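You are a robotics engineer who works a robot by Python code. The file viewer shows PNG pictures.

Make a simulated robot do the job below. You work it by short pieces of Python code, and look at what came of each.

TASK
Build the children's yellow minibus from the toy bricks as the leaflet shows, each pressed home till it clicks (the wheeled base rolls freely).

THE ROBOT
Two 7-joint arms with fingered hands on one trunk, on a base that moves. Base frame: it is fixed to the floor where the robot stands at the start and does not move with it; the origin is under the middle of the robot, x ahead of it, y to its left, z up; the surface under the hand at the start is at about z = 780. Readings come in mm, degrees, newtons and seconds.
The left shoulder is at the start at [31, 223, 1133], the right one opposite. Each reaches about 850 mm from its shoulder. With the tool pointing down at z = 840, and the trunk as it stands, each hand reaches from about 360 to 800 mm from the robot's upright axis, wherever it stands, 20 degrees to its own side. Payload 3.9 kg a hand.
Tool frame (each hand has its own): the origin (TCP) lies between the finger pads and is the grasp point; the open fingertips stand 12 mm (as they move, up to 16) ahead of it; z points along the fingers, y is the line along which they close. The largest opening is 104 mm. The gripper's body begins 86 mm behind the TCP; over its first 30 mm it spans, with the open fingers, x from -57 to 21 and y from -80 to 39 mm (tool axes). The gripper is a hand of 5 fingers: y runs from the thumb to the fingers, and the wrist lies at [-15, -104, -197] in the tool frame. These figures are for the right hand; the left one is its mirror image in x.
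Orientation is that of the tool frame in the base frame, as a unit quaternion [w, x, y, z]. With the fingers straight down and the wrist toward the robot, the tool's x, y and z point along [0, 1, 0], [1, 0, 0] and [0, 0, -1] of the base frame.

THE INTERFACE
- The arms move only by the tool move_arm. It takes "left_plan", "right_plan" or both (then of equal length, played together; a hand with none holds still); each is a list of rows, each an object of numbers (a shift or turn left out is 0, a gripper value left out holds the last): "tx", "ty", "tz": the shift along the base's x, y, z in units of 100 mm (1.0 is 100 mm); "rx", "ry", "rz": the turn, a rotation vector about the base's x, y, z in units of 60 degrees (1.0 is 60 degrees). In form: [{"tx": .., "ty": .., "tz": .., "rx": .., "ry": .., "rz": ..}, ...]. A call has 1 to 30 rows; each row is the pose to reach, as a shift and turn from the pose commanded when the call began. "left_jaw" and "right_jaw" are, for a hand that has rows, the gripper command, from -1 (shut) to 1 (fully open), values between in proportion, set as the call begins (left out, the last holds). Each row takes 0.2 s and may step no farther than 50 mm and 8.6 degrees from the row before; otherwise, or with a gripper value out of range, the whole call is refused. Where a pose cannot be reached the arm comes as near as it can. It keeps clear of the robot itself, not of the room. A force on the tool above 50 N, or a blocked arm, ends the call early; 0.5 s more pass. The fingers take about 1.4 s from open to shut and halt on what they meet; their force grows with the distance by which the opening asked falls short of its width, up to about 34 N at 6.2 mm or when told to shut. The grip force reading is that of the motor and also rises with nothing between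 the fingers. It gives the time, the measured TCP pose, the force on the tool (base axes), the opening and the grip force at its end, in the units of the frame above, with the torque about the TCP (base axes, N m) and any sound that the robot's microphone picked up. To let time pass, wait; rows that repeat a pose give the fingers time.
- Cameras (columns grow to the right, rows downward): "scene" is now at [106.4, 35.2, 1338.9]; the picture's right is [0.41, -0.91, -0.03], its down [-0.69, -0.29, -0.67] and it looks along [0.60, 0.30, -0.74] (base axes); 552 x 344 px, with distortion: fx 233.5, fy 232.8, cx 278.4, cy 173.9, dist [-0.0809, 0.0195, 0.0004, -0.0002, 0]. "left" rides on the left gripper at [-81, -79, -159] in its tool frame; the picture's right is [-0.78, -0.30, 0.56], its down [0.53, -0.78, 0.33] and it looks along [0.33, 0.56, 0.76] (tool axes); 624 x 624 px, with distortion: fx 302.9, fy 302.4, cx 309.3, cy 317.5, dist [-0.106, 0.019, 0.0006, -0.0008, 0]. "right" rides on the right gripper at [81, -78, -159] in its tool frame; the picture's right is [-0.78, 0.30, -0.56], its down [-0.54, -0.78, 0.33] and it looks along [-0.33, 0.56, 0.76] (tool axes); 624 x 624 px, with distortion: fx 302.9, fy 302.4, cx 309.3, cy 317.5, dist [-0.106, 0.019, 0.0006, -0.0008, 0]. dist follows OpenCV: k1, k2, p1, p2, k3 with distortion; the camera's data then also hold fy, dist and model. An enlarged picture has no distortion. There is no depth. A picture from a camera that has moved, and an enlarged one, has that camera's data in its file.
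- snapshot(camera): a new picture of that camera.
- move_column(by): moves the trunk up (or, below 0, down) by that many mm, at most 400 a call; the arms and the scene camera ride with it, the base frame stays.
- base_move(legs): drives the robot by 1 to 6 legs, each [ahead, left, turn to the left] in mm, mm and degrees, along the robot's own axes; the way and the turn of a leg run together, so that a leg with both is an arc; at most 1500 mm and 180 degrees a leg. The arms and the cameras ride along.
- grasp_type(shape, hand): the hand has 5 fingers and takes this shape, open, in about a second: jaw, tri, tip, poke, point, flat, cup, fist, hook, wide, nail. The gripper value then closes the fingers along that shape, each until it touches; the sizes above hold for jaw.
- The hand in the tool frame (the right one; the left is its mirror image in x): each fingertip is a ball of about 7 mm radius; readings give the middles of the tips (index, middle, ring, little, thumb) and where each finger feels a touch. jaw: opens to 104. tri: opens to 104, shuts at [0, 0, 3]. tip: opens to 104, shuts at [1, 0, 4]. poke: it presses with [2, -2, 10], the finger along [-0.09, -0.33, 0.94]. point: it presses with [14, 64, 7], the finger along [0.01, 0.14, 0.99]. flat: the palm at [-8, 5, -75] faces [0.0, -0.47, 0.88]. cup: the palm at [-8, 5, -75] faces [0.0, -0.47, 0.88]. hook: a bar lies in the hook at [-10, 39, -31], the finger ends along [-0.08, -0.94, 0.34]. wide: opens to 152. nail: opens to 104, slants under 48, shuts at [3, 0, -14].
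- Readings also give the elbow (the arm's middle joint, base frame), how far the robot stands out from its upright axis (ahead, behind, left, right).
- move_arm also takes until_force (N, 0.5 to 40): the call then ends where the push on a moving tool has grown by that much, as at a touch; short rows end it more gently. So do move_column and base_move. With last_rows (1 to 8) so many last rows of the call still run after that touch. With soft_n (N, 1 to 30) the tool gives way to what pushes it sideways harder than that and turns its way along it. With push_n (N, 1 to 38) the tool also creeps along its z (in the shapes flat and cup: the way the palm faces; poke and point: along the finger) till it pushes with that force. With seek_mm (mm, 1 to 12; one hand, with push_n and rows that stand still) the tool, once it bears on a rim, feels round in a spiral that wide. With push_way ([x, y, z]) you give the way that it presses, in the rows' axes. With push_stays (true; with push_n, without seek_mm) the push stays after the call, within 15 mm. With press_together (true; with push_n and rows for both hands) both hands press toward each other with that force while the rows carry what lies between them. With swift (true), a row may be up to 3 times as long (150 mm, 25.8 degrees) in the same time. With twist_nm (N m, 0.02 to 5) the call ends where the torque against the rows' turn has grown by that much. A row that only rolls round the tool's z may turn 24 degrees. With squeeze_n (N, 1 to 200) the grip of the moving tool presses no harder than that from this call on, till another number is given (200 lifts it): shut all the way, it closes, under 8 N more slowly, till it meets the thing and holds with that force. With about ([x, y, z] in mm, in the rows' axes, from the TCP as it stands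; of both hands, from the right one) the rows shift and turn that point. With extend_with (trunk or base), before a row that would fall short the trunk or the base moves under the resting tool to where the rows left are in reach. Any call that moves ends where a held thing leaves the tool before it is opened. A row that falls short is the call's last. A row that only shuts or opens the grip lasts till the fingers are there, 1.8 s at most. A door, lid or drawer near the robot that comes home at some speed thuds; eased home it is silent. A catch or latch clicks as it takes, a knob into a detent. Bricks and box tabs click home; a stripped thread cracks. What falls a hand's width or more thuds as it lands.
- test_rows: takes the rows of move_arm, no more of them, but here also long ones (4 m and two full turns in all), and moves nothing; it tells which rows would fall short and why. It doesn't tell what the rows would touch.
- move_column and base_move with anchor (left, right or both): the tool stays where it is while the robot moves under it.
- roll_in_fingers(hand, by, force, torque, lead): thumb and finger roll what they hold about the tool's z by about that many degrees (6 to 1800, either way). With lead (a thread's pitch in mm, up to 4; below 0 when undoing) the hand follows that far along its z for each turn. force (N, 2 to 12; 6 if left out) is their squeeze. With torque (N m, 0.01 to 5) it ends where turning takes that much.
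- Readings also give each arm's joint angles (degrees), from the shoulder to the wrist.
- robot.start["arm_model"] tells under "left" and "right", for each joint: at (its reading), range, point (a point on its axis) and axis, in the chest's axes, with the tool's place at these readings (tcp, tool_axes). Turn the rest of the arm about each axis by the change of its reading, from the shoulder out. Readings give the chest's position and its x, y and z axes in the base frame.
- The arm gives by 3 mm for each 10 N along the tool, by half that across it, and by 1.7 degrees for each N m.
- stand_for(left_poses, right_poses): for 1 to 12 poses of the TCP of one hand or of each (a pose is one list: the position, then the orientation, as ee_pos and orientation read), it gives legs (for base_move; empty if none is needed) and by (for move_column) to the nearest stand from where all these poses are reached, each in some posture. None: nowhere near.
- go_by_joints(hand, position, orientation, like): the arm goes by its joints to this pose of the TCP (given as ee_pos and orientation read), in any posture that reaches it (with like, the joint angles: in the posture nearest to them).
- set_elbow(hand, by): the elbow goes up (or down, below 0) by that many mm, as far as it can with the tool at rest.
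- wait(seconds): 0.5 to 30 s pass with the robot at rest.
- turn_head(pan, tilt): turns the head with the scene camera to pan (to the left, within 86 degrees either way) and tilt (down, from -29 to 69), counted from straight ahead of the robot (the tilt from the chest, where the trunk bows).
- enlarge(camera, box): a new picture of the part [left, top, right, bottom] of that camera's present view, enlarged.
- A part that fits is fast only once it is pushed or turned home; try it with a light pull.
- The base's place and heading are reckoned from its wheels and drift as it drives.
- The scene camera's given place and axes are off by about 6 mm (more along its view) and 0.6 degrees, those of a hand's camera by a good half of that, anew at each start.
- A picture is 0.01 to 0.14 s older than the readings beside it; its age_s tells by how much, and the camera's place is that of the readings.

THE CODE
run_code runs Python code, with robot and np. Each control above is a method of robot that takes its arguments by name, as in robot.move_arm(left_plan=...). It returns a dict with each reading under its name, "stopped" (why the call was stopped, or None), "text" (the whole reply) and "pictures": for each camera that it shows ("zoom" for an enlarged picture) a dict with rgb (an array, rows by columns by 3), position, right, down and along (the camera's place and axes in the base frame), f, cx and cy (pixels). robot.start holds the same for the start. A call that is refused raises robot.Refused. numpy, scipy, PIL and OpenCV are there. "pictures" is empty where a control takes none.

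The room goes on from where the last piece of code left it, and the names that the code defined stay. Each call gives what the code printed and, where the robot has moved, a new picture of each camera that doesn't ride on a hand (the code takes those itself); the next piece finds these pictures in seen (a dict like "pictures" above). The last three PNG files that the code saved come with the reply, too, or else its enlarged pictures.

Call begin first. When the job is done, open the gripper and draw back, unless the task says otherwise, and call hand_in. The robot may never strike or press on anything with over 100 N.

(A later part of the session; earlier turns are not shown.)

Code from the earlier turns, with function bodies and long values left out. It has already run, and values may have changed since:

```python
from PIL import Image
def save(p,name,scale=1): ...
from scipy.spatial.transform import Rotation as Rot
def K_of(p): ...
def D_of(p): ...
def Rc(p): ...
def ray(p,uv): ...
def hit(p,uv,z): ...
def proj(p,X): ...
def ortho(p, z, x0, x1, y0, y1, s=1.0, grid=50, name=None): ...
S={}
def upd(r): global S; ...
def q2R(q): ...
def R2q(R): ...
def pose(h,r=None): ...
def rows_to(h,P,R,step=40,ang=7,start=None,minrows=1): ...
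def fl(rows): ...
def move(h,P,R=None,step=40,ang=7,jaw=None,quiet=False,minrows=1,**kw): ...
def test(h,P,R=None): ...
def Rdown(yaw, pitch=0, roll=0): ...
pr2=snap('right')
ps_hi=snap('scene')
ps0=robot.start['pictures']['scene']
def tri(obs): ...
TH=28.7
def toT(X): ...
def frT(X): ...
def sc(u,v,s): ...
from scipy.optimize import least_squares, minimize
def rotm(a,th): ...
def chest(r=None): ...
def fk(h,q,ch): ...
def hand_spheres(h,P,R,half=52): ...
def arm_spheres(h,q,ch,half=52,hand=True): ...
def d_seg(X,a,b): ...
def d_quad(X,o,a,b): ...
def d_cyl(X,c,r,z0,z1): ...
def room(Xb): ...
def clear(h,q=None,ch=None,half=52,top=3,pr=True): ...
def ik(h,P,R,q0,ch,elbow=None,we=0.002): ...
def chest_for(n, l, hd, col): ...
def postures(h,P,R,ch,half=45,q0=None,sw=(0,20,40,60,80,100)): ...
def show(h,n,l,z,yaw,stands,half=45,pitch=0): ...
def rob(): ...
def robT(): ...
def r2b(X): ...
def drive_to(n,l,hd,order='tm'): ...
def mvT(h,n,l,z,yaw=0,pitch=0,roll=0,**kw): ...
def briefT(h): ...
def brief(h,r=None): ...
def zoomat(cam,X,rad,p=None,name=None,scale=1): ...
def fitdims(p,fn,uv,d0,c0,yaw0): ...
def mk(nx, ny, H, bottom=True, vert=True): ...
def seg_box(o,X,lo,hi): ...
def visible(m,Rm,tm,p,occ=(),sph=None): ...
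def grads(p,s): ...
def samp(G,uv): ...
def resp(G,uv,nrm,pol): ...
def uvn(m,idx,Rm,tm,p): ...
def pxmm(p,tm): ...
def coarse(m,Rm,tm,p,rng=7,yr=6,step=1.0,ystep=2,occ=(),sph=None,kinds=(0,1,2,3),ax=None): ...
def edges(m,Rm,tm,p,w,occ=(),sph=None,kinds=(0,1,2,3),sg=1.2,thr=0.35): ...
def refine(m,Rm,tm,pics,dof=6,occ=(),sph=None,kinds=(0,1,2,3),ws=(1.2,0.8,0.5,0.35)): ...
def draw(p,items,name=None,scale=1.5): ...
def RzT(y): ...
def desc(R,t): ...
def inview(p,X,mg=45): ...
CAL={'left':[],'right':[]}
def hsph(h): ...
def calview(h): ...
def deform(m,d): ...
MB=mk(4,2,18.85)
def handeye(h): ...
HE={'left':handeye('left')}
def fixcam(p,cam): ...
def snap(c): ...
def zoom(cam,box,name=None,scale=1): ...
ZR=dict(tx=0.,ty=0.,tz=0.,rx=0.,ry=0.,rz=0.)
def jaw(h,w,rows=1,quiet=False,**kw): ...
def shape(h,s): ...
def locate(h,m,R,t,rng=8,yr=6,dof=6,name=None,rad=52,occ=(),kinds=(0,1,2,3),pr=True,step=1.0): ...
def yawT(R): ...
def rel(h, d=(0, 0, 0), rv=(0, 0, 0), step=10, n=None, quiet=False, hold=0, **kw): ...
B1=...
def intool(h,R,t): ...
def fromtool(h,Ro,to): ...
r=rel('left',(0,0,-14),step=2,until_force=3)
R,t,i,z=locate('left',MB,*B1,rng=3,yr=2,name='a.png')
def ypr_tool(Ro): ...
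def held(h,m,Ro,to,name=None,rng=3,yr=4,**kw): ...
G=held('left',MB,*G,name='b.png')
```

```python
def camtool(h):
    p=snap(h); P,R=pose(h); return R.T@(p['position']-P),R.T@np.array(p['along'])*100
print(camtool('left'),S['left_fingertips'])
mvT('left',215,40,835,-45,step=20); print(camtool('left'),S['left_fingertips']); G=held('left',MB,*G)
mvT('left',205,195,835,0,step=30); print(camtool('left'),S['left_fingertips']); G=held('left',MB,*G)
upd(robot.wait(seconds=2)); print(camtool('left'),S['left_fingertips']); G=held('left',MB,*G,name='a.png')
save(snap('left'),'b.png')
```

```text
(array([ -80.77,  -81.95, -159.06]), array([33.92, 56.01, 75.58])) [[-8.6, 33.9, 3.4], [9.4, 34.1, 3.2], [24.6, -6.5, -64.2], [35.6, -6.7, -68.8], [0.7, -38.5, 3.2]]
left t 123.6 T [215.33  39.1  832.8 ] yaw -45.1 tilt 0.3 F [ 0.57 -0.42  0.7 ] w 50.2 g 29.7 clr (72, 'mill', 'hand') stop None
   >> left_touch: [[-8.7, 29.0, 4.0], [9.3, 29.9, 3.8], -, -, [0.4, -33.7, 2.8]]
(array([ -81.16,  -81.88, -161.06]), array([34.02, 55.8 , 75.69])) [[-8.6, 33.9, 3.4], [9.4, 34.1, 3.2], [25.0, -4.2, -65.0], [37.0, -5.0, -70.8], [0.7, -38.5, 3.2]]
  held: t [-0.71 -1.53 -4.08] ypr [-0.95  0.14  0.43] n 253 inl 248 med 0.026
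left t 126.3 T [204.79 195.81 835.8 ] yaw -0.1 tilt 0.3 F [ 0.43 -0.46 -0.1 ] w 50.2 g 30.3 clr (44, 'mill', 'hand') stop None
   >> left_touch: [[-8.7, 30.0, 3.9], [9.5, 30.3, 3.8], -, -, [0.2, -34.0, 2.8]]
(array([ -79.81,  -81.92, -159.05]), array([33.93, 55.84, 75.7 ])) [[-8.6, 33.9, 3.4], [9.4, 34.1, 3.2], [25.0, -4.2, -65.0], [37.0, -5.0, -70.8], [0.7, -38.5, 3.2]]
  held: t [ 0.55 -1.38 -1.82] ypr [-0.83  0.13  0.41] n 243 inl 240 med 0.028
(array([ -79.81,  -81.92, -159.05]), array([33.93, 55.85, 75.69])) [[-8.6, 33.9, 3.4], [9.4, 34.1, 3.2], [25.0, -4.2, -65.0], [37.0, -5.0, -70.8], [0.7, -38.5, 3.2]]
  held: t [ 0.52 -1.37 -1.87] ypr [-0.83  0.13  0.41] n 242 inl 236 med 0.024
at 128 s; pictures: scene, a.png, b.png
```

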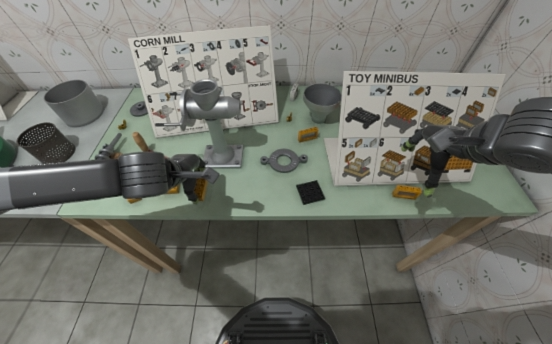

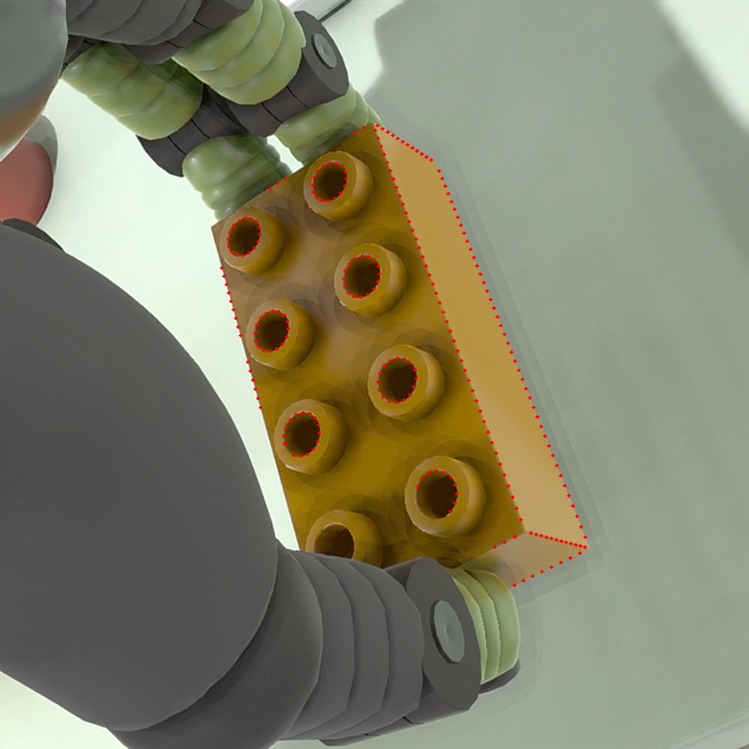

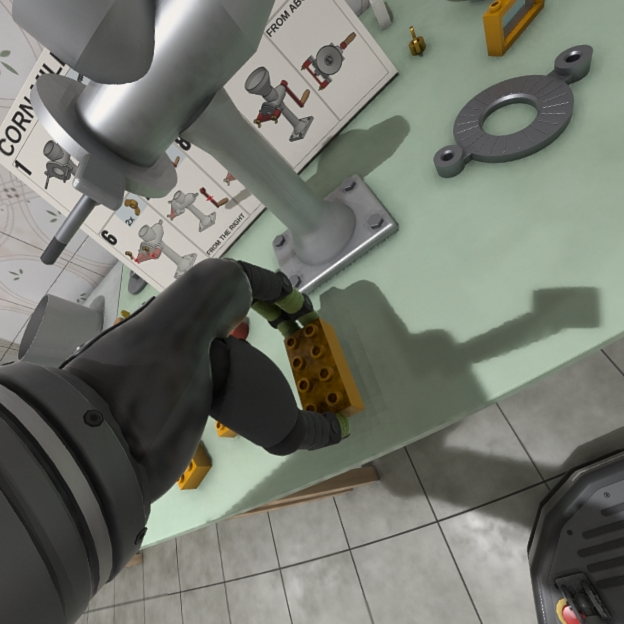

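```python
# small height correction from the table touch
for h,dz in (('left',1.4),('right',0.4)):
    z0=list(CAL[h][0]['z'].values())[0][0]; HE[h]=HE[h].copy(); HE[h][:3]+=Rc(z0)@(CAL[h][0]['P'][1]@[0,0,-dz])
TC={}
for h in ('left','right'):
    ts=[];Rs=[]
    for r in CAL[h]:
        z0=list(r['z'].values())[0][0]; z=fixcam({k:z0[k] for k in ('position','right','down','along')},h); P,R=r['P']
        ts.append(R.T@(z['position']-P)); Rs.append(R.T@Rc(z).T)
    TC[h]=(Rot.from_matrix(Rs).mean().as_matrix(),np.mean(ts,0)); print(h,TC[h][1],np.std(ts,0))
VP={}
def vp_from(h,p):
    R=Rc(p).T@TC[h][0].T; return p['position']-R@TC[h][1],R
def snap(c):
    p=fixcam(robot.snapshot(camera=c)['pictures'][c],c)
    if c in TC: VP[c]=(S['time_s'],vp_from(c,p))
    return p
def vpose(h):
    if h not in VP or VP[h][0]!=S['time_s']: snap(h)
    return VP[h][1]
def intool(h,R,t):
    P,Rt=vpose(h); return Rt.T@R,Rt.T@(t-P)
def fromtool(h,Ro,to):
    P,Rt=vpose(h); return Rt@Ro,Rt@to+P
G=held('left',MB,*G)
rel('left',(0,0,-33),step=12)
rel('left',(0,0,-12),step=2,until_force=3); print(toT(vpose('left')[0])); G=held('left',MB,*G)
for F in (10,20,30):
    r=upd(robot.move_arm(left_plan=[ZR]*8,push_n=F)); brief('left'); print(toT(vpose('left')[0])); G=held('left',MB,*G,name='a.png')
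```

```text
left [ -81.07  -82.92 -161.07] [0.68 0.47 0.66]
right [  76.2   -76.19 -158.7 ] [0.75 0.86 0.64]
  held: t [-0.62 -2.28 -3.97] ypr [-0.82  0.06  0.45] n 241 inl 238 med 0.029
left t 129.4 T [204.7  195.86 803.8 ] yaw -0.1 tilt 0.3 F [ 0.1  0.4 -0.5] w 49.6 g 30.2 clr (60, 'mill', 'hand') stop None
   >> left_touch: [[-8.5, 30.3, 4.5], [9.5, 29.1, 4.0], -, -, [0.1, -34.0, 2.5]]
left t 131.2 T [203.59 195.9  795.4 ] yaw -0.1 tilt 0.3 F [-0.59  1.01  0.  ] w 49.6 g 29.7 clr (64, 'mill', 'finger') stop stopped in row 6 (left hand): the force on the tool changed by as much as was asked; the commanded pose now lies on the row's line, as far along as the tool got
   >> left_touch: [[-8.5, 30.3, 4.2], [8.5, 30.5, 4.7], -, -, [0.5, -33.8, 3.0]]
[204.89 195.66 795.55]
  held: t [-0.49 -2.27 -3.95] ypr [-1.02 -0.06  0.09] n 253 inl 244 med 0.037
left t 132.9 T [205.06 194.64 794.6 ] yaw -0.1 tilt 0.3 F [0.51 1.77 9.3 ] w 49.5 g 29.9 clr (64, 'mill', 'finger') stop None
   >> left_mean force: [-0.65, 0.44, 8.91] | left_touch: [[-7.9, 29.3, 3.4], [9.1, 30.1, 4.4], -, -, [-0.3, -34.1, 3.1]] | right_mean force: [0.04, -0.03, 0.07]
[205.16 194.96 792.72]
  held: t [-0.37 -2.46 -4.58] ypr [-1.05  0.19 -0.07] n 245 inl 237 med 0.04
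left t 134.7 T [204.6  194.21 793.  ] yaw -0.0 tilt 0.5 F [-0.86  3.43 19.9 ] w 49.5 g 30.1 clr (64, 'mill', 'finger') stop None
   >> left_mean force: [-1.96, 1.55, 18.31] | left_touch: [[-7.7, 29.2, 2.7], [8.9, 29.2, 2.6], -, -, [1.1, -34.1, 3.3]] | right_mean force: [0.04, 0.01, 0.13]
[205.43 194.2  793.01]
  held: t [ 0.01 -2.93 -5.32] ypr [-1.14  0.36 -0.05] n 240 inl 231 med 0.034
left t 136.5 T [206.23 193.65 791.4 ] yaw -0.0 tilt 1.0 F [-3.42  3.13 29.4 ] w 50.7 g 30.4 clr (63, 'mill', 'finger') stop None
   >> left_mean force: [-3.4, 1.13, 27.66] | left_touch: [[-8.0, 27.7, 4.0], [9.2, 28.1, 2.6], -, -, [0.1, -35.8, 3.7]] | right_mean force: [0.08, -0.04, 0.13]
[205.85 194.36 791.37]
  held: t [ 0.13 -3.89 -6.91] ypr [-1.12  0.78  0.03] n 228 inl 218 med 0.036
at 137 s; pictures: scene, a.png
```

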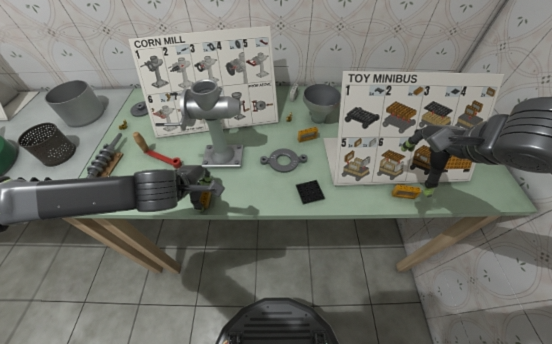

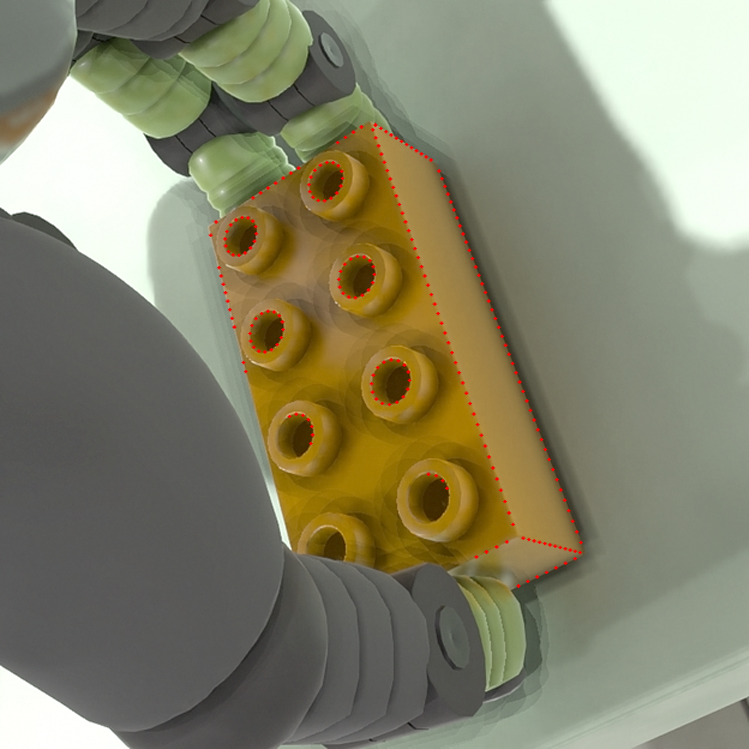

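```python
r=upd(robot.wait(seconds=0.5)); brief('left')
def ease(h,target=1.5):
    for _ in range(5):
        r=upd(robot.wait(seconds=0.5)); F=r[h+'_mean force'][2] if h+'_mean force' in r else r[h+'_force'][2]
        if F<target+1: break
        rel(h,(0,0,min(8,(F-target)*0.33)),quiet=True)
    print('  eased to',F)
ease('left')
jaw('left',80)
rel('left',(0,0,30),step=10)
R,t,i,z=locate('left',MB,RzT(-1),frT([203,195,799])); B1=(R,t)
mvT('left',160,200,900)
```

```text
left t 137.0 T [206.32 193.6  791.4 ] yaw -0.0 tilt 1.0 F [-2.83  2.12 29.5 ] w 50.7 g 30.1 clr (63, 'mill', 'finger') stop None
   >> left_mean force: [-3.66, 0.94, 29.42] | left_touch: [[-8.0, 27.8, 3.4], [9.6, 28.2, 2.9], -, -, [-0.1, -36.3, 2.7]] | right_mean force: [-0.43, -0.54, 0.04]
  eased to 2.47
left t 143.2 T [203.41 197.03 791.9 ] yaw -0.2 tilt 0.3 F [ 0.15 -0.77 -0.2 ] w 76.2 g 0.1 clr (58, 'mill', 'finger') stop None
   >> left_mean force: [0.25, 0.13, 0.79] | right_mean force: [-0.1, 0.0, -0.18]
left t 144.2 T [204.48 194.61 822.5 ] yaw -0.2 tilt 0.2 F [ 0.38  0.7  -0.2 ] w 76.2 g 0.1 clr (49, 'mill', 'hand') stop None
  loc T [201.13 195.61 798.85] ypr [-1.5  -0.05 -0.14] s 2.90 n 293 inl 290 med 0.027
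left t 145.2 T [158.42 201.48 897.5 ] yaw -0.1 tilt 0.2 F [-0.46 -0.43  0.1 ] w 76.0 g 0.0 clr (60, 'mill', 'finger') stop None
at 145 s; pictures: scene, 236_zoom.png
```

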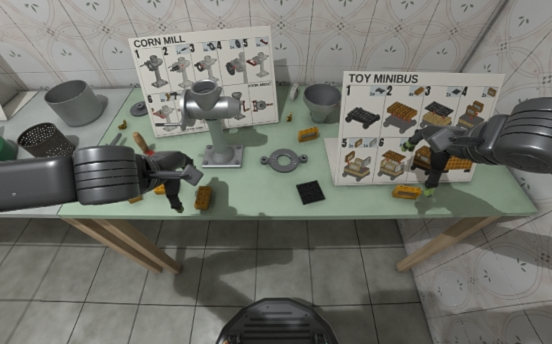

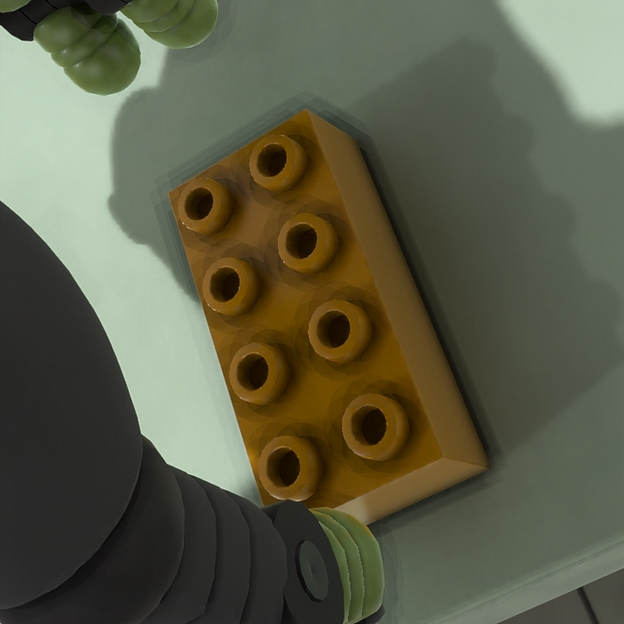

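```python
mvT('left',150,120,1000,-30)
test('left',frT([200,20,1150]),Rdown(-90+TH,25))
mvT('left',200,20,1150,-90,25)
pa=snap('left'); save(pa,'a.png',1.5)
test('left',frT([150,-20,1150]),Rdown(-140+TH,15))
```

```text
left t 146.8 T [152.75 119.08 998.6 ] yaw -29.5 tilt 0.1 F [ 0.06  0.31 -0.4 ] w 76.0 g 0.0 clr (89, 'mill', 'finger') stop None
every row is in reach
left fingertips at the last pose, as now bent (base frame): [[177.0, 70.0, 1169.0], [193.0, 78.0, 1170.0], [171.0, 151.0, 1200.0], [179.0, 160.0, 1205.0], [143.0, 151.0, 1130.0]]
left t 149.4 T [ 198.49   19.59 1152.2 ] yaw -90.4 tilt 24.8 F [ 0.39 -0.33 -0.8 ] w 76.0 g 0.1 clr (169, 'mill', 'thumb') stop None
every row is in reach
left fingertips at the last pose, as now bent (base frame): [[115.0, 15.0, 1159.0], [132.0, 8.0, 1160.0], [171.0, 66.0, 1202.0], [183.0, 64.0, 1208.0], [157.0, 98.0, 1136.0]]
at 149 s; pictures: scene, a.png
```

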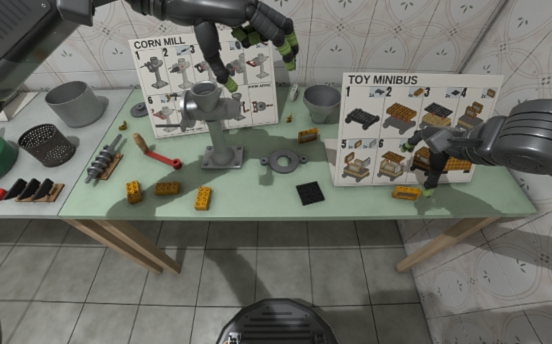

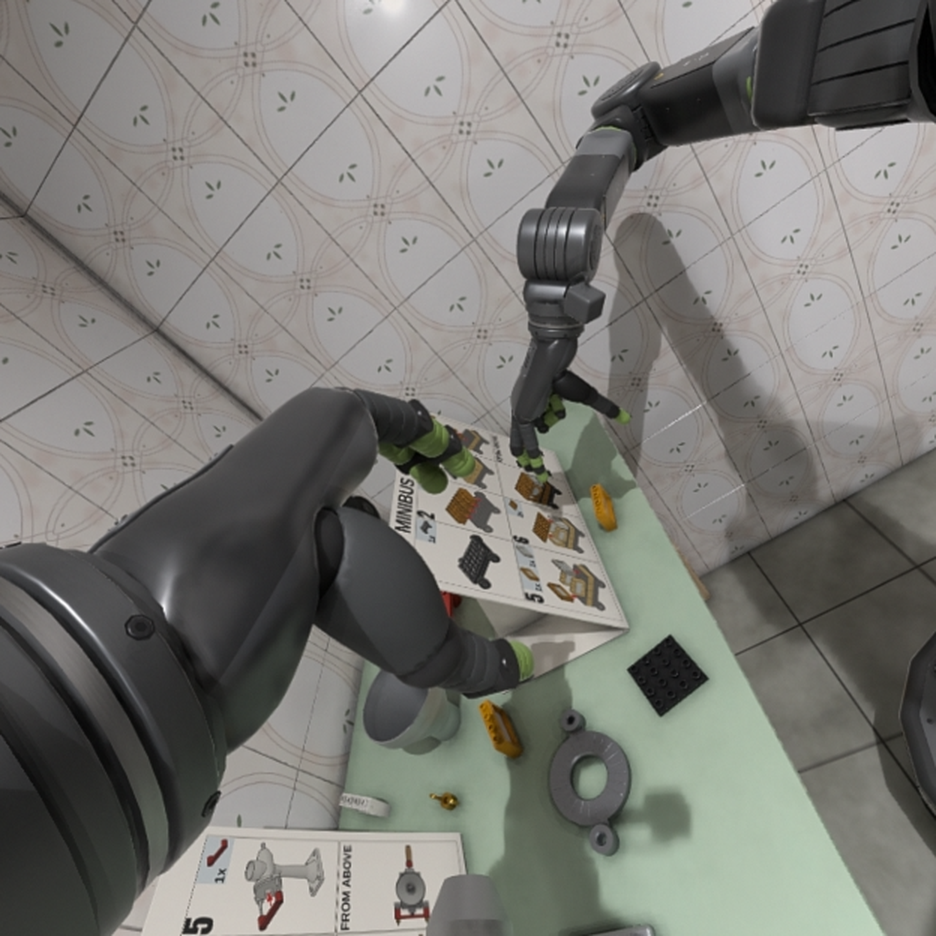

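```python
mvT('left',130,60,1150,-150,10)
pa=snap('left'); save(pa,'a.png',1.5); print(S['left_joint angles'],toT(pa['position']))
```

```text
left t 152.4 T [ 130.31   59.76 1150.4 ] yaw -149.8 tilt 10.2 F [-0.89 -1.    0.1 ] w 76.0 g 0.0 clr (187, 'mill', 'thumb') stop None
[99.4, 24.0, -63.3, 82.5, 142.6, -109.1, -67.5] [ 183.45  184.14 1293.33]
at 152 s; pictures: scene, a.png
```

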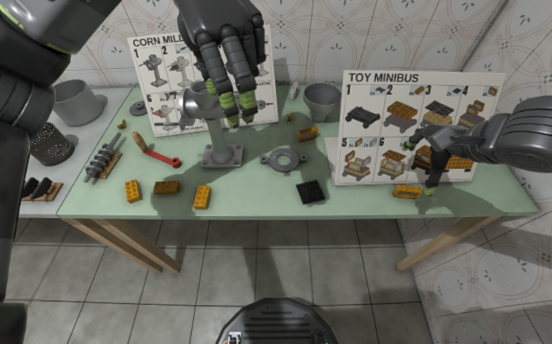

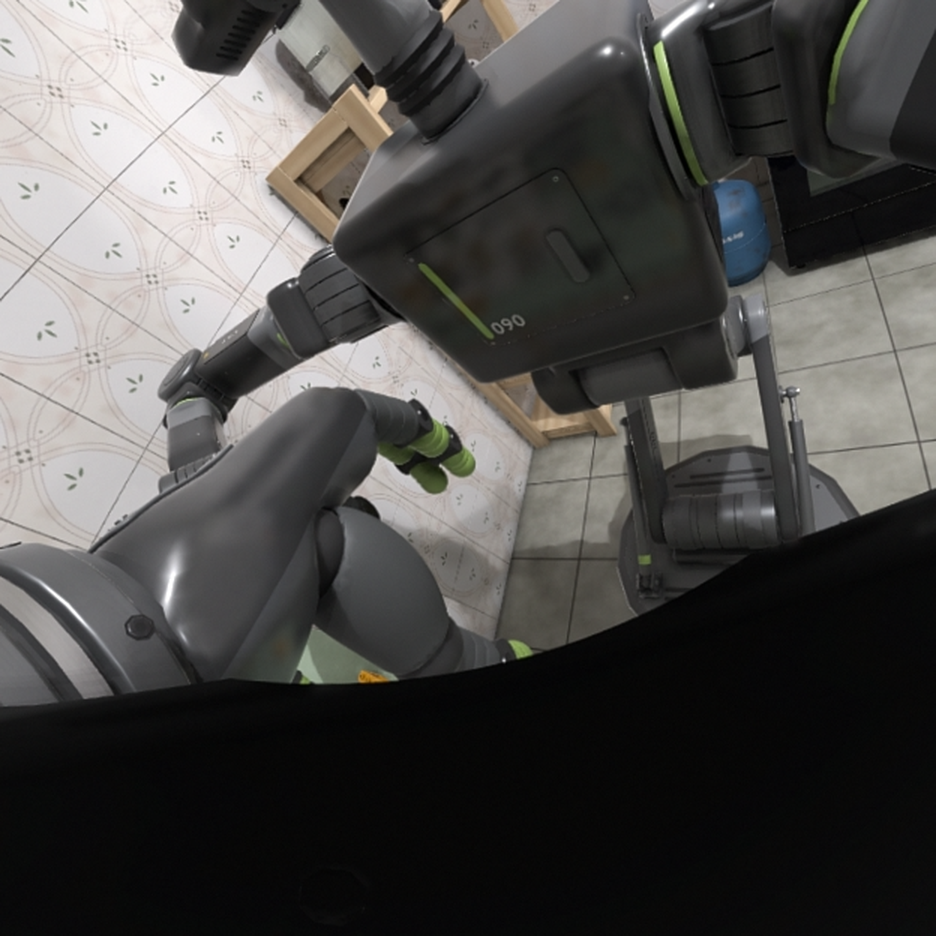

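```python
mvT('left',200,60,1150,-90,10); mvT('left',200,200,1170,0,0)
print(S['left_joint angles'],S['right_joint angles'])
ch=chest(); p0_,hd=rob(); Rb=Rot.from_euler('z',hd,degrees=True).as_matrix()
for q in [[0,15,0,10,-90,0,-90],[0,15,0,45,-90,0,-90],[-20,15,0,130,-90,0,-90],[-20,15,0,130,-90,60,-90],[-30,20,0,100,-90,60,-90],[-40,20,0,100,-90,90,-90],[20,20,-30,135,-90,60,-90],[-30,35,-20,120,-90,90,-120]]:
    P,R,pts,_=fk('right',q,ch); print(q,'tcp',(P-p0_)@Rb,'elb',(pts[3]-p0_)@Rb,'wr',(pts[5]-p0_)@Rb,'z',R[:,2]@Rb,'y',R[:,1]@Rb)
```

```text
left t 154.8 T [ 198.48   60.18 1149.3 ] yaw -90.0 tilt 9.9 F [0.81 0.01 0.5 ] w 76.0 g 0.0 clr (158, 'mill', 'thumb') stop None
left t 158.5 T [ 200.94  200.65 1169.7 ] yaw -0.0 tilt 0.3 F [0.14 0.04 0.3 ] w 76.0 g 0.0 clr (149, 'mill', 'finger') stop None
[127.1, 53.9, -84.4, 115.6, 89.0, -93.1, 61.6] [124.5, 79.9, -120.0, 134.8, -117.9, 66.1, -119.0]
[0, 15, 0, 10, -90, 0, -90] tcp [  98.54 -456.72  327.4 ] elb [  25.01 -309.55  824.04] wr [  38.77 -387.45  531.51] z [ 0.69 -0.18 -0.7 ] y [-0.73 -0.19 -0.66]
[0, 15, 0, 45, -90, 0, -90] tcp [ 382.26 -418.13  457.54] elb [  25.01 -309.55  824.04] wr [ 209.91 -369.14  591.45] z [ 0.98 -0.04 -0.2 ] y [-0.2  -0.26 -0.95]
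[-20, 15, 0, 130, -90, 0, -90] tcp [ 411.05 -235.49  997.53] elb [ -83.44 -309.14  843.31] wr [ 210.1  -263.86  903.47] z [0.59 0.25 0.77] y [ 0.8  -0.06 -0.59]
[-20, 15, 0, 130, -90, 60, -90] tcp [298.67 -59.62 925.24] elb [ -83.44 -309.14  843.31] wr [ 210.1  -263.86  903.47] z [0.14 0.85 0.5 ] y [ 0.47  0.39 -0.79]
[-30, 20, 0, 100, -90, 60, -90] tcp [ 230.04 -134.75  660.35] elb [-128.84 -336.23  873.89] wr [ 138.97 -325.92  732.44] z [0.46 0.87 0.16] y [-0.12  0.24 -0.96]
[-40, 20, 0, 100, -90, 90, -90] tcp [  45.59 -105.68  683.93] elb [-172.92 -336.07  904.72] wr [  66.27 -325.64  718.93] z [0.12 0.95 0.28] y [-0.55  0.3  -0.78]
[20, 20, -30, 135, -90, 60, -90] tcp [ 230.88   63.92 1073.55] elb [ 129.41 -327.79  847.22] wr [ 277.75 -152.97 1045.36] z [-0.58  0.74  0.33] y [ 0.57  0.67 -0.48]
[-30, 35, -20, 120, -90, 90, -120] tcp [  4.45 -73.22 789.08] elb [-110.38 -406.57  904.14] wr [ 133.98 -254.45  809.34] z [-0.68  0.64  0.36] y [-0.07  0.43 -0.9 ]
at 159 s; pictures: scene
```

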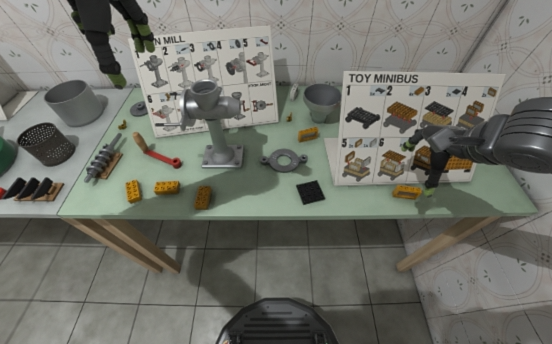

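```python
def sim_drive(n,l,hd,order='tm',pr=True):
    p0_,h0=rob(); ch=chest(); Rz=lambda a:rotm([0,0,1],np.radians(a))
    c_loc=Rz(-h0)@(ch[0]-p0_); A_loc=Rz(-h0)@ch[1]; p1=frT([n,l,0]); h1=hd+TH
    path=[(p0_,h0+(h1-h0)*s) for s in np.linspace(0,1,8)]+[(p0_+(p1-p0_)*s,h1) for s in np.linspace(0,1,10)] if order=='tm' else [(p0_+(p1-p0_)*s,h0) for s in np.linspace(0,1,10)]+[(p1,h0+(h1-h0)*s) for s in np.linspace(0,1,8)]
    worst={}
    for h in ('left','right'):
        worst[h]=min(clear(h,S[h+'_joint angles'],(p+Rz(a)@c_loc,Rz(a)@A_loc),pr=False)[0] for p,a in path)
    if pr: print('  sim',worst)
    return min(w[0] for w in worst.values())
def safe_drive(n,l,hd,order='tm',need=35):
    assert sim_drive(n,l,hd,order)>=need
    return drive_to(n,l,hd,order)
mvT('right',150,-290,1050,-10)
mvT('left',200,200,1070,0)
r=upd(robot.move_column(by=110)); brief('left'); brief('right'); print(S['trunk travel left (down, up)'],S['left_elbow'])
sim_drive(0,-150,-45)
```

```text
right t 159.6 T [ 151.99 -288.99 1049.6 ] yaw -10.0 tilt 0.3 F [ 0.22 -0.23 -0.3 ] w 102.1 g 0.0 clr (142, 'rwall', 'elbow') stop None
left t 160.7 T [ 201.65  202.77 1070.1 ] yaw -0.1 tilt 0.2 F [-0.   -1.25 -0.2 ] w 76.0 g 0.1 clr (72, 'mill', 'finger') stop None
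left t 162.7 T [ 201.4   200.86 1179.9 ] yaw -0.1 tilt 0.3 F [ 0.29 -0.5   0.  ] w 76.0 g 0.1 clr (156, 'mill', 'finger') stop None
right t 162.7 T [ 150.99 -289.36 1159.5 ] yaw -10.1 tilt 0.1 F [-0.52 -0.74 -1.2 ] w 102.1 g 0.0 clr (146, 'rwall', 'elbow') stop None
[-368.0, 24.0] [-226.8, 409.7, 1244.5]
  sim {'left': (108, 'leaf', 'finger'), 'right': (39, 'rwall', 'finger')}
at 163 s; pictures: scene
```

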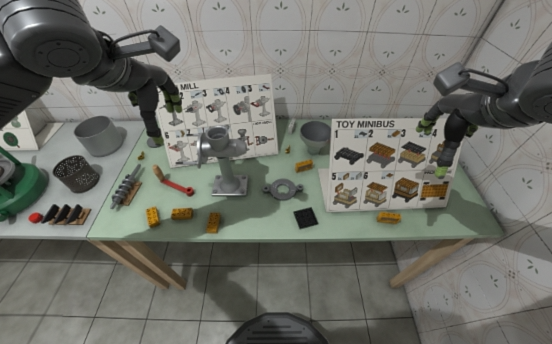

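```python
show('left',618,-338,805,0,[(0,-120,-40,0.2),(0,-120,-40,0.6),(0,-120,-40,1)])
safe_drive(0,-120,-40)
r=upd(robot.turn_head(pan=15,tilt=48))
brief('left'); brief('right')
p=snap('left'); save(p,'a.png',1.5)
```

```text
left (0, -120, -40, 0.2) [(100, 28, ('leaf', 'fore')), (80, 34, ('redbar', 'thumb')), (60, 34, ('redbar', 'thumb')), (40, 34, ('redbar', 'thumb')), (20, 34, ('redbar', 'thumb')), (0, 34, ('redbar', 'thumb'))] (array([  72.,   24., -103.,   61.,   43.,  -64.,  100.]), 563)
left (0, -120, -40, 0.6) [(100, 34, ('redbar', 'thumb')), (80, 34, ('redbar', 'thumb')), (60, 34, ('redbar', 'thumb')), (40, 34, ('redbar', 'thumb')), (20, 34, ('redbar', 'thumb')), (0, 34, ('redbar', 'thumb'))] (array([ 67.,  29., -81.,  72.,  32., -78.,  91.]), 535)
left (0, -120, -40, 1) [(100, 34, ('redbar', 'thumb')), (80, 34, ('redbar', 'thumb')), (60, 34, ('redbar', 'thumb')), (40, 34, ('redbar', 'thumb')), (20, 34, ('redbar', 'thumb')), (0, 34, ('redbar', 'thumb'))] (array([ 73.,  32., -80.,  79.,  36., -84.,  90.]), 511)
  sim {'left': (108, 'leaf', 'finger'), 'right': (73, 'rwall', 'elbow')}
drive [[0.0, 0.0, -40.2], [249.5, 55.4, 0.0]] -> [   1.65 -114.22  -39.9 ] stop None out [503.0, 322.0, 547.0, 601.0]
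left t 168.2 T [ 458.65 -236.97 1180.1 ] yaw -40.3 tilt 0.4 F [-0.06  0.72  0.8 ] w 76.0 g 0.0 clr (113, 'leaf', 'thumb') stop None
right t 168.2 T [ 104.13 -581.32 1159.1 ] yaw -50.0 tilt 0.2 F [-0.25 -0.66  0.2 ] w 102.1 g 0.0 clr (74, 'rwall', 'elbow') stop None
at 168 s; pictures: scene, a.png
```

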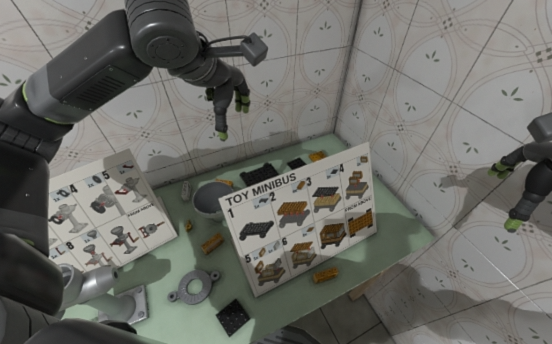

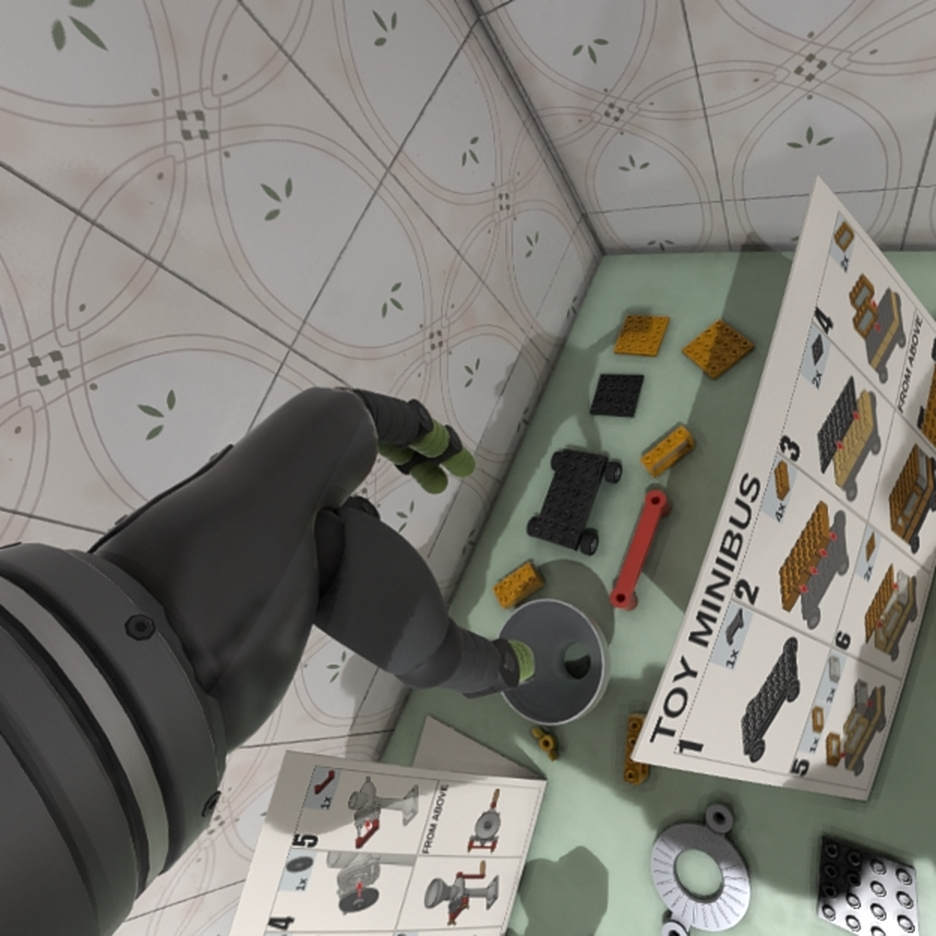

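```python
def orthoT(p,z,n0,n1,l0,l1,s=1.0,grid=50,name=None):
    q=dict(p); 
    for k in ('position','right','down','along'): q[k]=toT(p[k])
    return ortho(q,z,n0,n1,l0,l1,s,grid,name)
pF=p
print('leafTR',toT(tri([(pF,sc(818,177,1.5)),(pr2,sc(400,706,1.5)),(ps_hi,sc(1176,401,2.5))])[0]),'leafTL',toT(tri([(pF,sc(634,761,1.5)),(ps0,sc(876,404,2.5))])[0]),'BL',toT(hit(pF,sc(866,800,1.5),782)),'corner',toT(hit(pF,sc(603,253,1.5),780)),'cornTR',toT(tri([(pF,sc(289,751,1.5)),(ps_hi,sc(601,301,2.5))])[0]))
orthoT(pF,790,150,760,-760,50,1.3,50,'a.png')
mvT('left',590,-330,1080,-15)
p=snap('left'); save(p,'b.png',1.5)
```

```text
leafTR [ 398.83 -568.5  1051.52] leafTL [ 390.16 -160.91 1045.76] BL [ 239.33 -164.96  782.  ] corner [ 738.59 -752.85  780.  ] cornTR [ 663.05   19.06 1038.36]
left t 169.8 T [ 589.06 -329.23 1079.6 ] yaw -14.9 tilt 0.0 F [-0.13  0.18  0.4 ] w 76.0 g 0.1 clr (73, 'wall', 'finger') stop None
at 170 s; pictures: scene, a.png, b.png
```

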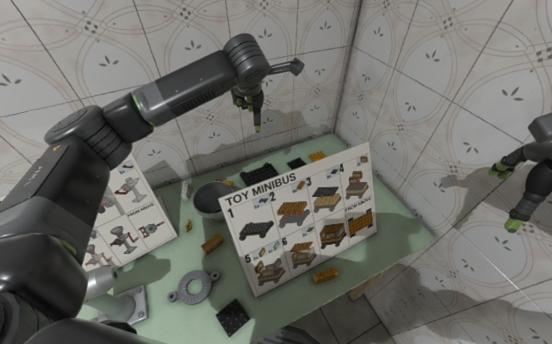

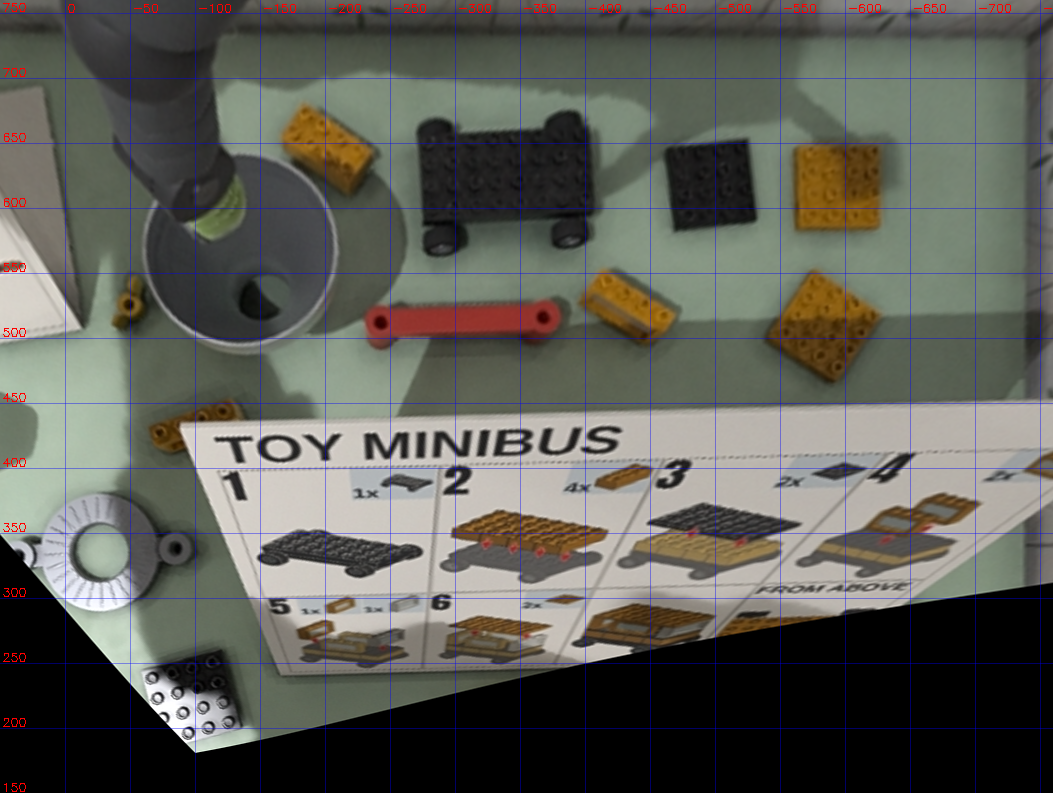

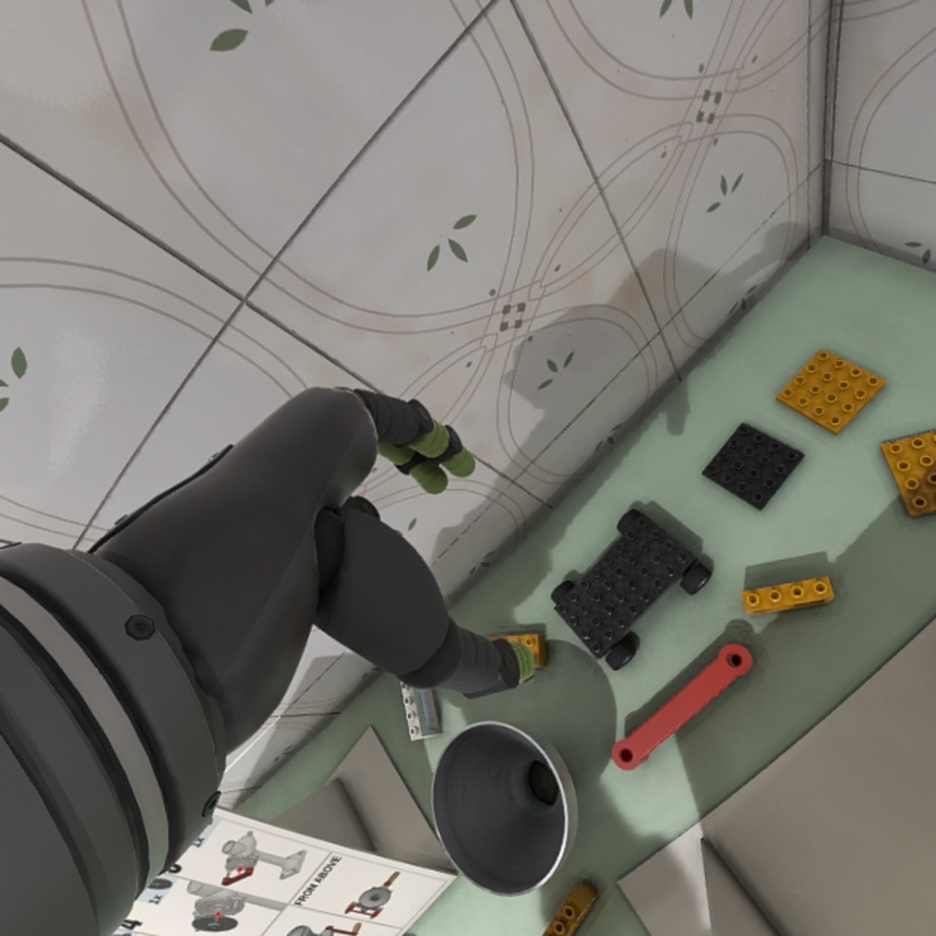

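```python
def predict(h,P,R):
    q,e=ik(h,P,R,S[h+'_joint angles'],chest()); return clear(h,q,half=S[h+'_grip_width']/2,pr=False),e,q
def goT(h,n,l,z,yaw=0,pitch=0,roll=0,seg=60,need=15,step=30,pr=False,ignore=()):
    P=frT([n,l,z]); R=Rdown(yaw+TH,pitch,roll); p0_,R0=pose(h)
    rv=Rot.from_matrix(R@R0.T).as_rotvec(); k=int(max(1,np.ceil(np.linalg.norm(P-p0_)/seg),np.ceil(np.degrees(np.linalg.norm(rv))/25)))
    for j in range(1,k+1):
        Pj=p0_+(P-p0_)*j/k; Rj=Rot.from_rotvec(rv*j/k).as_matrix()@R0
        c,e,q=predict(h,Pj,Rj); c=[x for x in c if x[1] not in ignore]
        if c[0][0]<need:
            print('  HALT before segment',j,'of',k,c[:2],'ik',round(e,1)); brief(h); return False
        r=move(h,Pj,Rj,step=step,quiet=True)
        if pr: print('   ',toT(r[h+'_ee_pos']),'elb',toT(r[h+'_elbow']),clear(h,half=S[h+'_grip_width']/2,pr=False)[:2])
        if r['stopped'] or 'out of reach' in r['text']:
            brief(h); return False
    brief(h); return True
r=upd(robot.move_column(by=-60)); brief('left'); brief('right')
jaw('left',88,quiet=True)
goT('left',620,-335,880,0,pr=True)
p=snap('left'); zc=zoomat('left',frT([622,-335,800]),85,p,'a.png',1.6)
```

```text
left t 171.1 T [ 589.83 -331.59 1020.7 ] yaw -14.9 tilt 0.2 F [-0.03  0.36  0.1 ] w 76.0 g 0.1 clr (56, 'leaf', 'fore') stop None
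right t 171.1 T [ 104.58 -581.12 1099.6 ] yaw -50.0 tilt 0.2 F [-0.43  0.46 -0.1 ] w 102.1 g 0.0 clr (66, 'rwall', 'elbow') stop None
    [ 600.66 -332.62  972.7 ] elb [ 444.16  -30.21 1045.9 ] [(39, 'leaf', 'fore'), (61, 'wall', 'finger')]
    [ 610.23 -334.09  927.6 ] elb [ 433.43  -29.81 1028.9 ] [(29, 'leaf', 'fore'), (55, 'wall', 'finger')]
    [ 620.48 -335.15  879.4 ] elb [ 422.13  -40.04 1011.9 ] [(26, 'leaf', 'fore'), (47, 'wall', 'finger')]
left t 179.5 T [ 620.48 -335.15  879.4 ] yaw -0.3 tilt 0.2 F [0.42 0.34 0.3 ] w 83.4 g 0.0 clr (26, 'leaf', 'fore') stop None
at 180 s; pictures: scene, a.png
```

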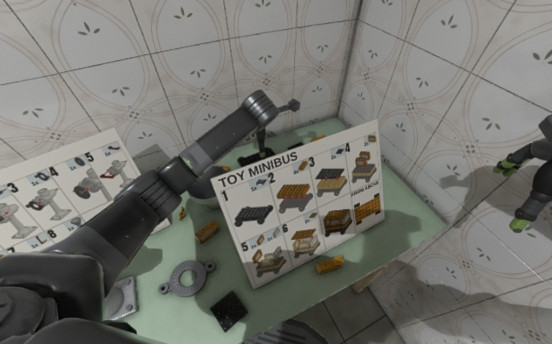

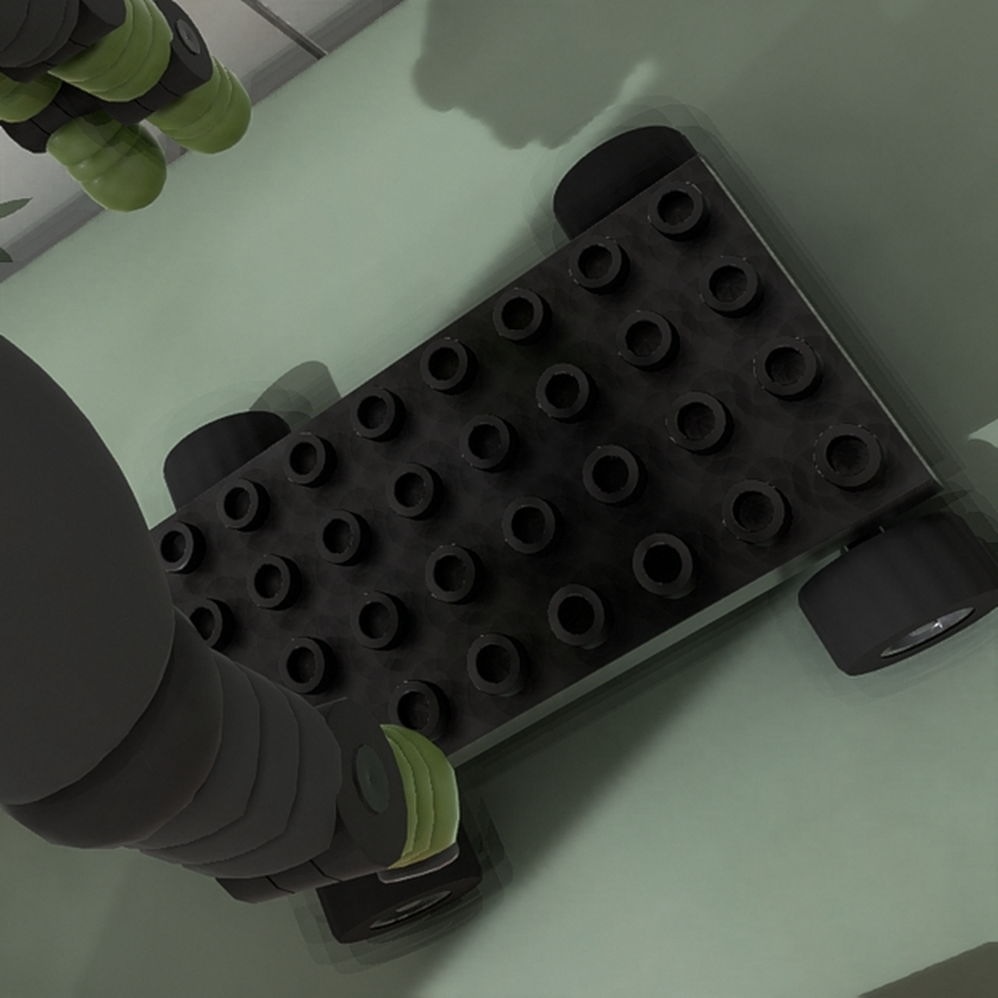

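```python
MC=mk(8,4,6.05,bottom=False,vert=False)
def pnp(p,pts,uv,R0,t0,scale):
    uv=np.array([sc(u,v,scale) for u,v in uv]); pts=np.array(pts,float)
    s=least_squares(lambda x:(proj(p,pts@(rotm([0,0,1],x[3])@R0).T+t0+x[:3])-uv).ravel(),np.zeros(4))
    return rotm([0,0,1],s.x[3])@R0,t0+s.x[:3]
R,t=pnp(zc,[[56,24,4.3],[56,-24,4.3],[-56,24,4.3],[-8,-24,4.3]],[(677,208),(845,455),(177,547),(495,661)],RzT(-90),frT([622,-335,805]),1.6)
print(desc(R,t))
R,t,i=refine(MC,R,t,[zc],sph=hsph('left')); print(desc(R,t),i['n'],i['inl'],i['med']); CAR=(R,t)
im=draw(zc,[(MC,R,t,(),hsph('left'))],'a.png',1.5)
zc2=zoomat('left',t+R@[35,-36,-12],35,p); Image.fromarray((255*(zc2['rgb']/255.)**0.5).astype(np.uint8)).resize((936,936)).save('b.png')
zoom('scene',[190,140,300,220],'c.png',1.5);
```

```text
T [ 615.38 -335.6   809.56] ypr [-86.41   0.     0.  ]
T [ 614.92 -335.8   811.34] ypr [-86.44   0.12   0.29] 563 499 0.046
at 180 s; pictures: a.png, b.png, c.png
```

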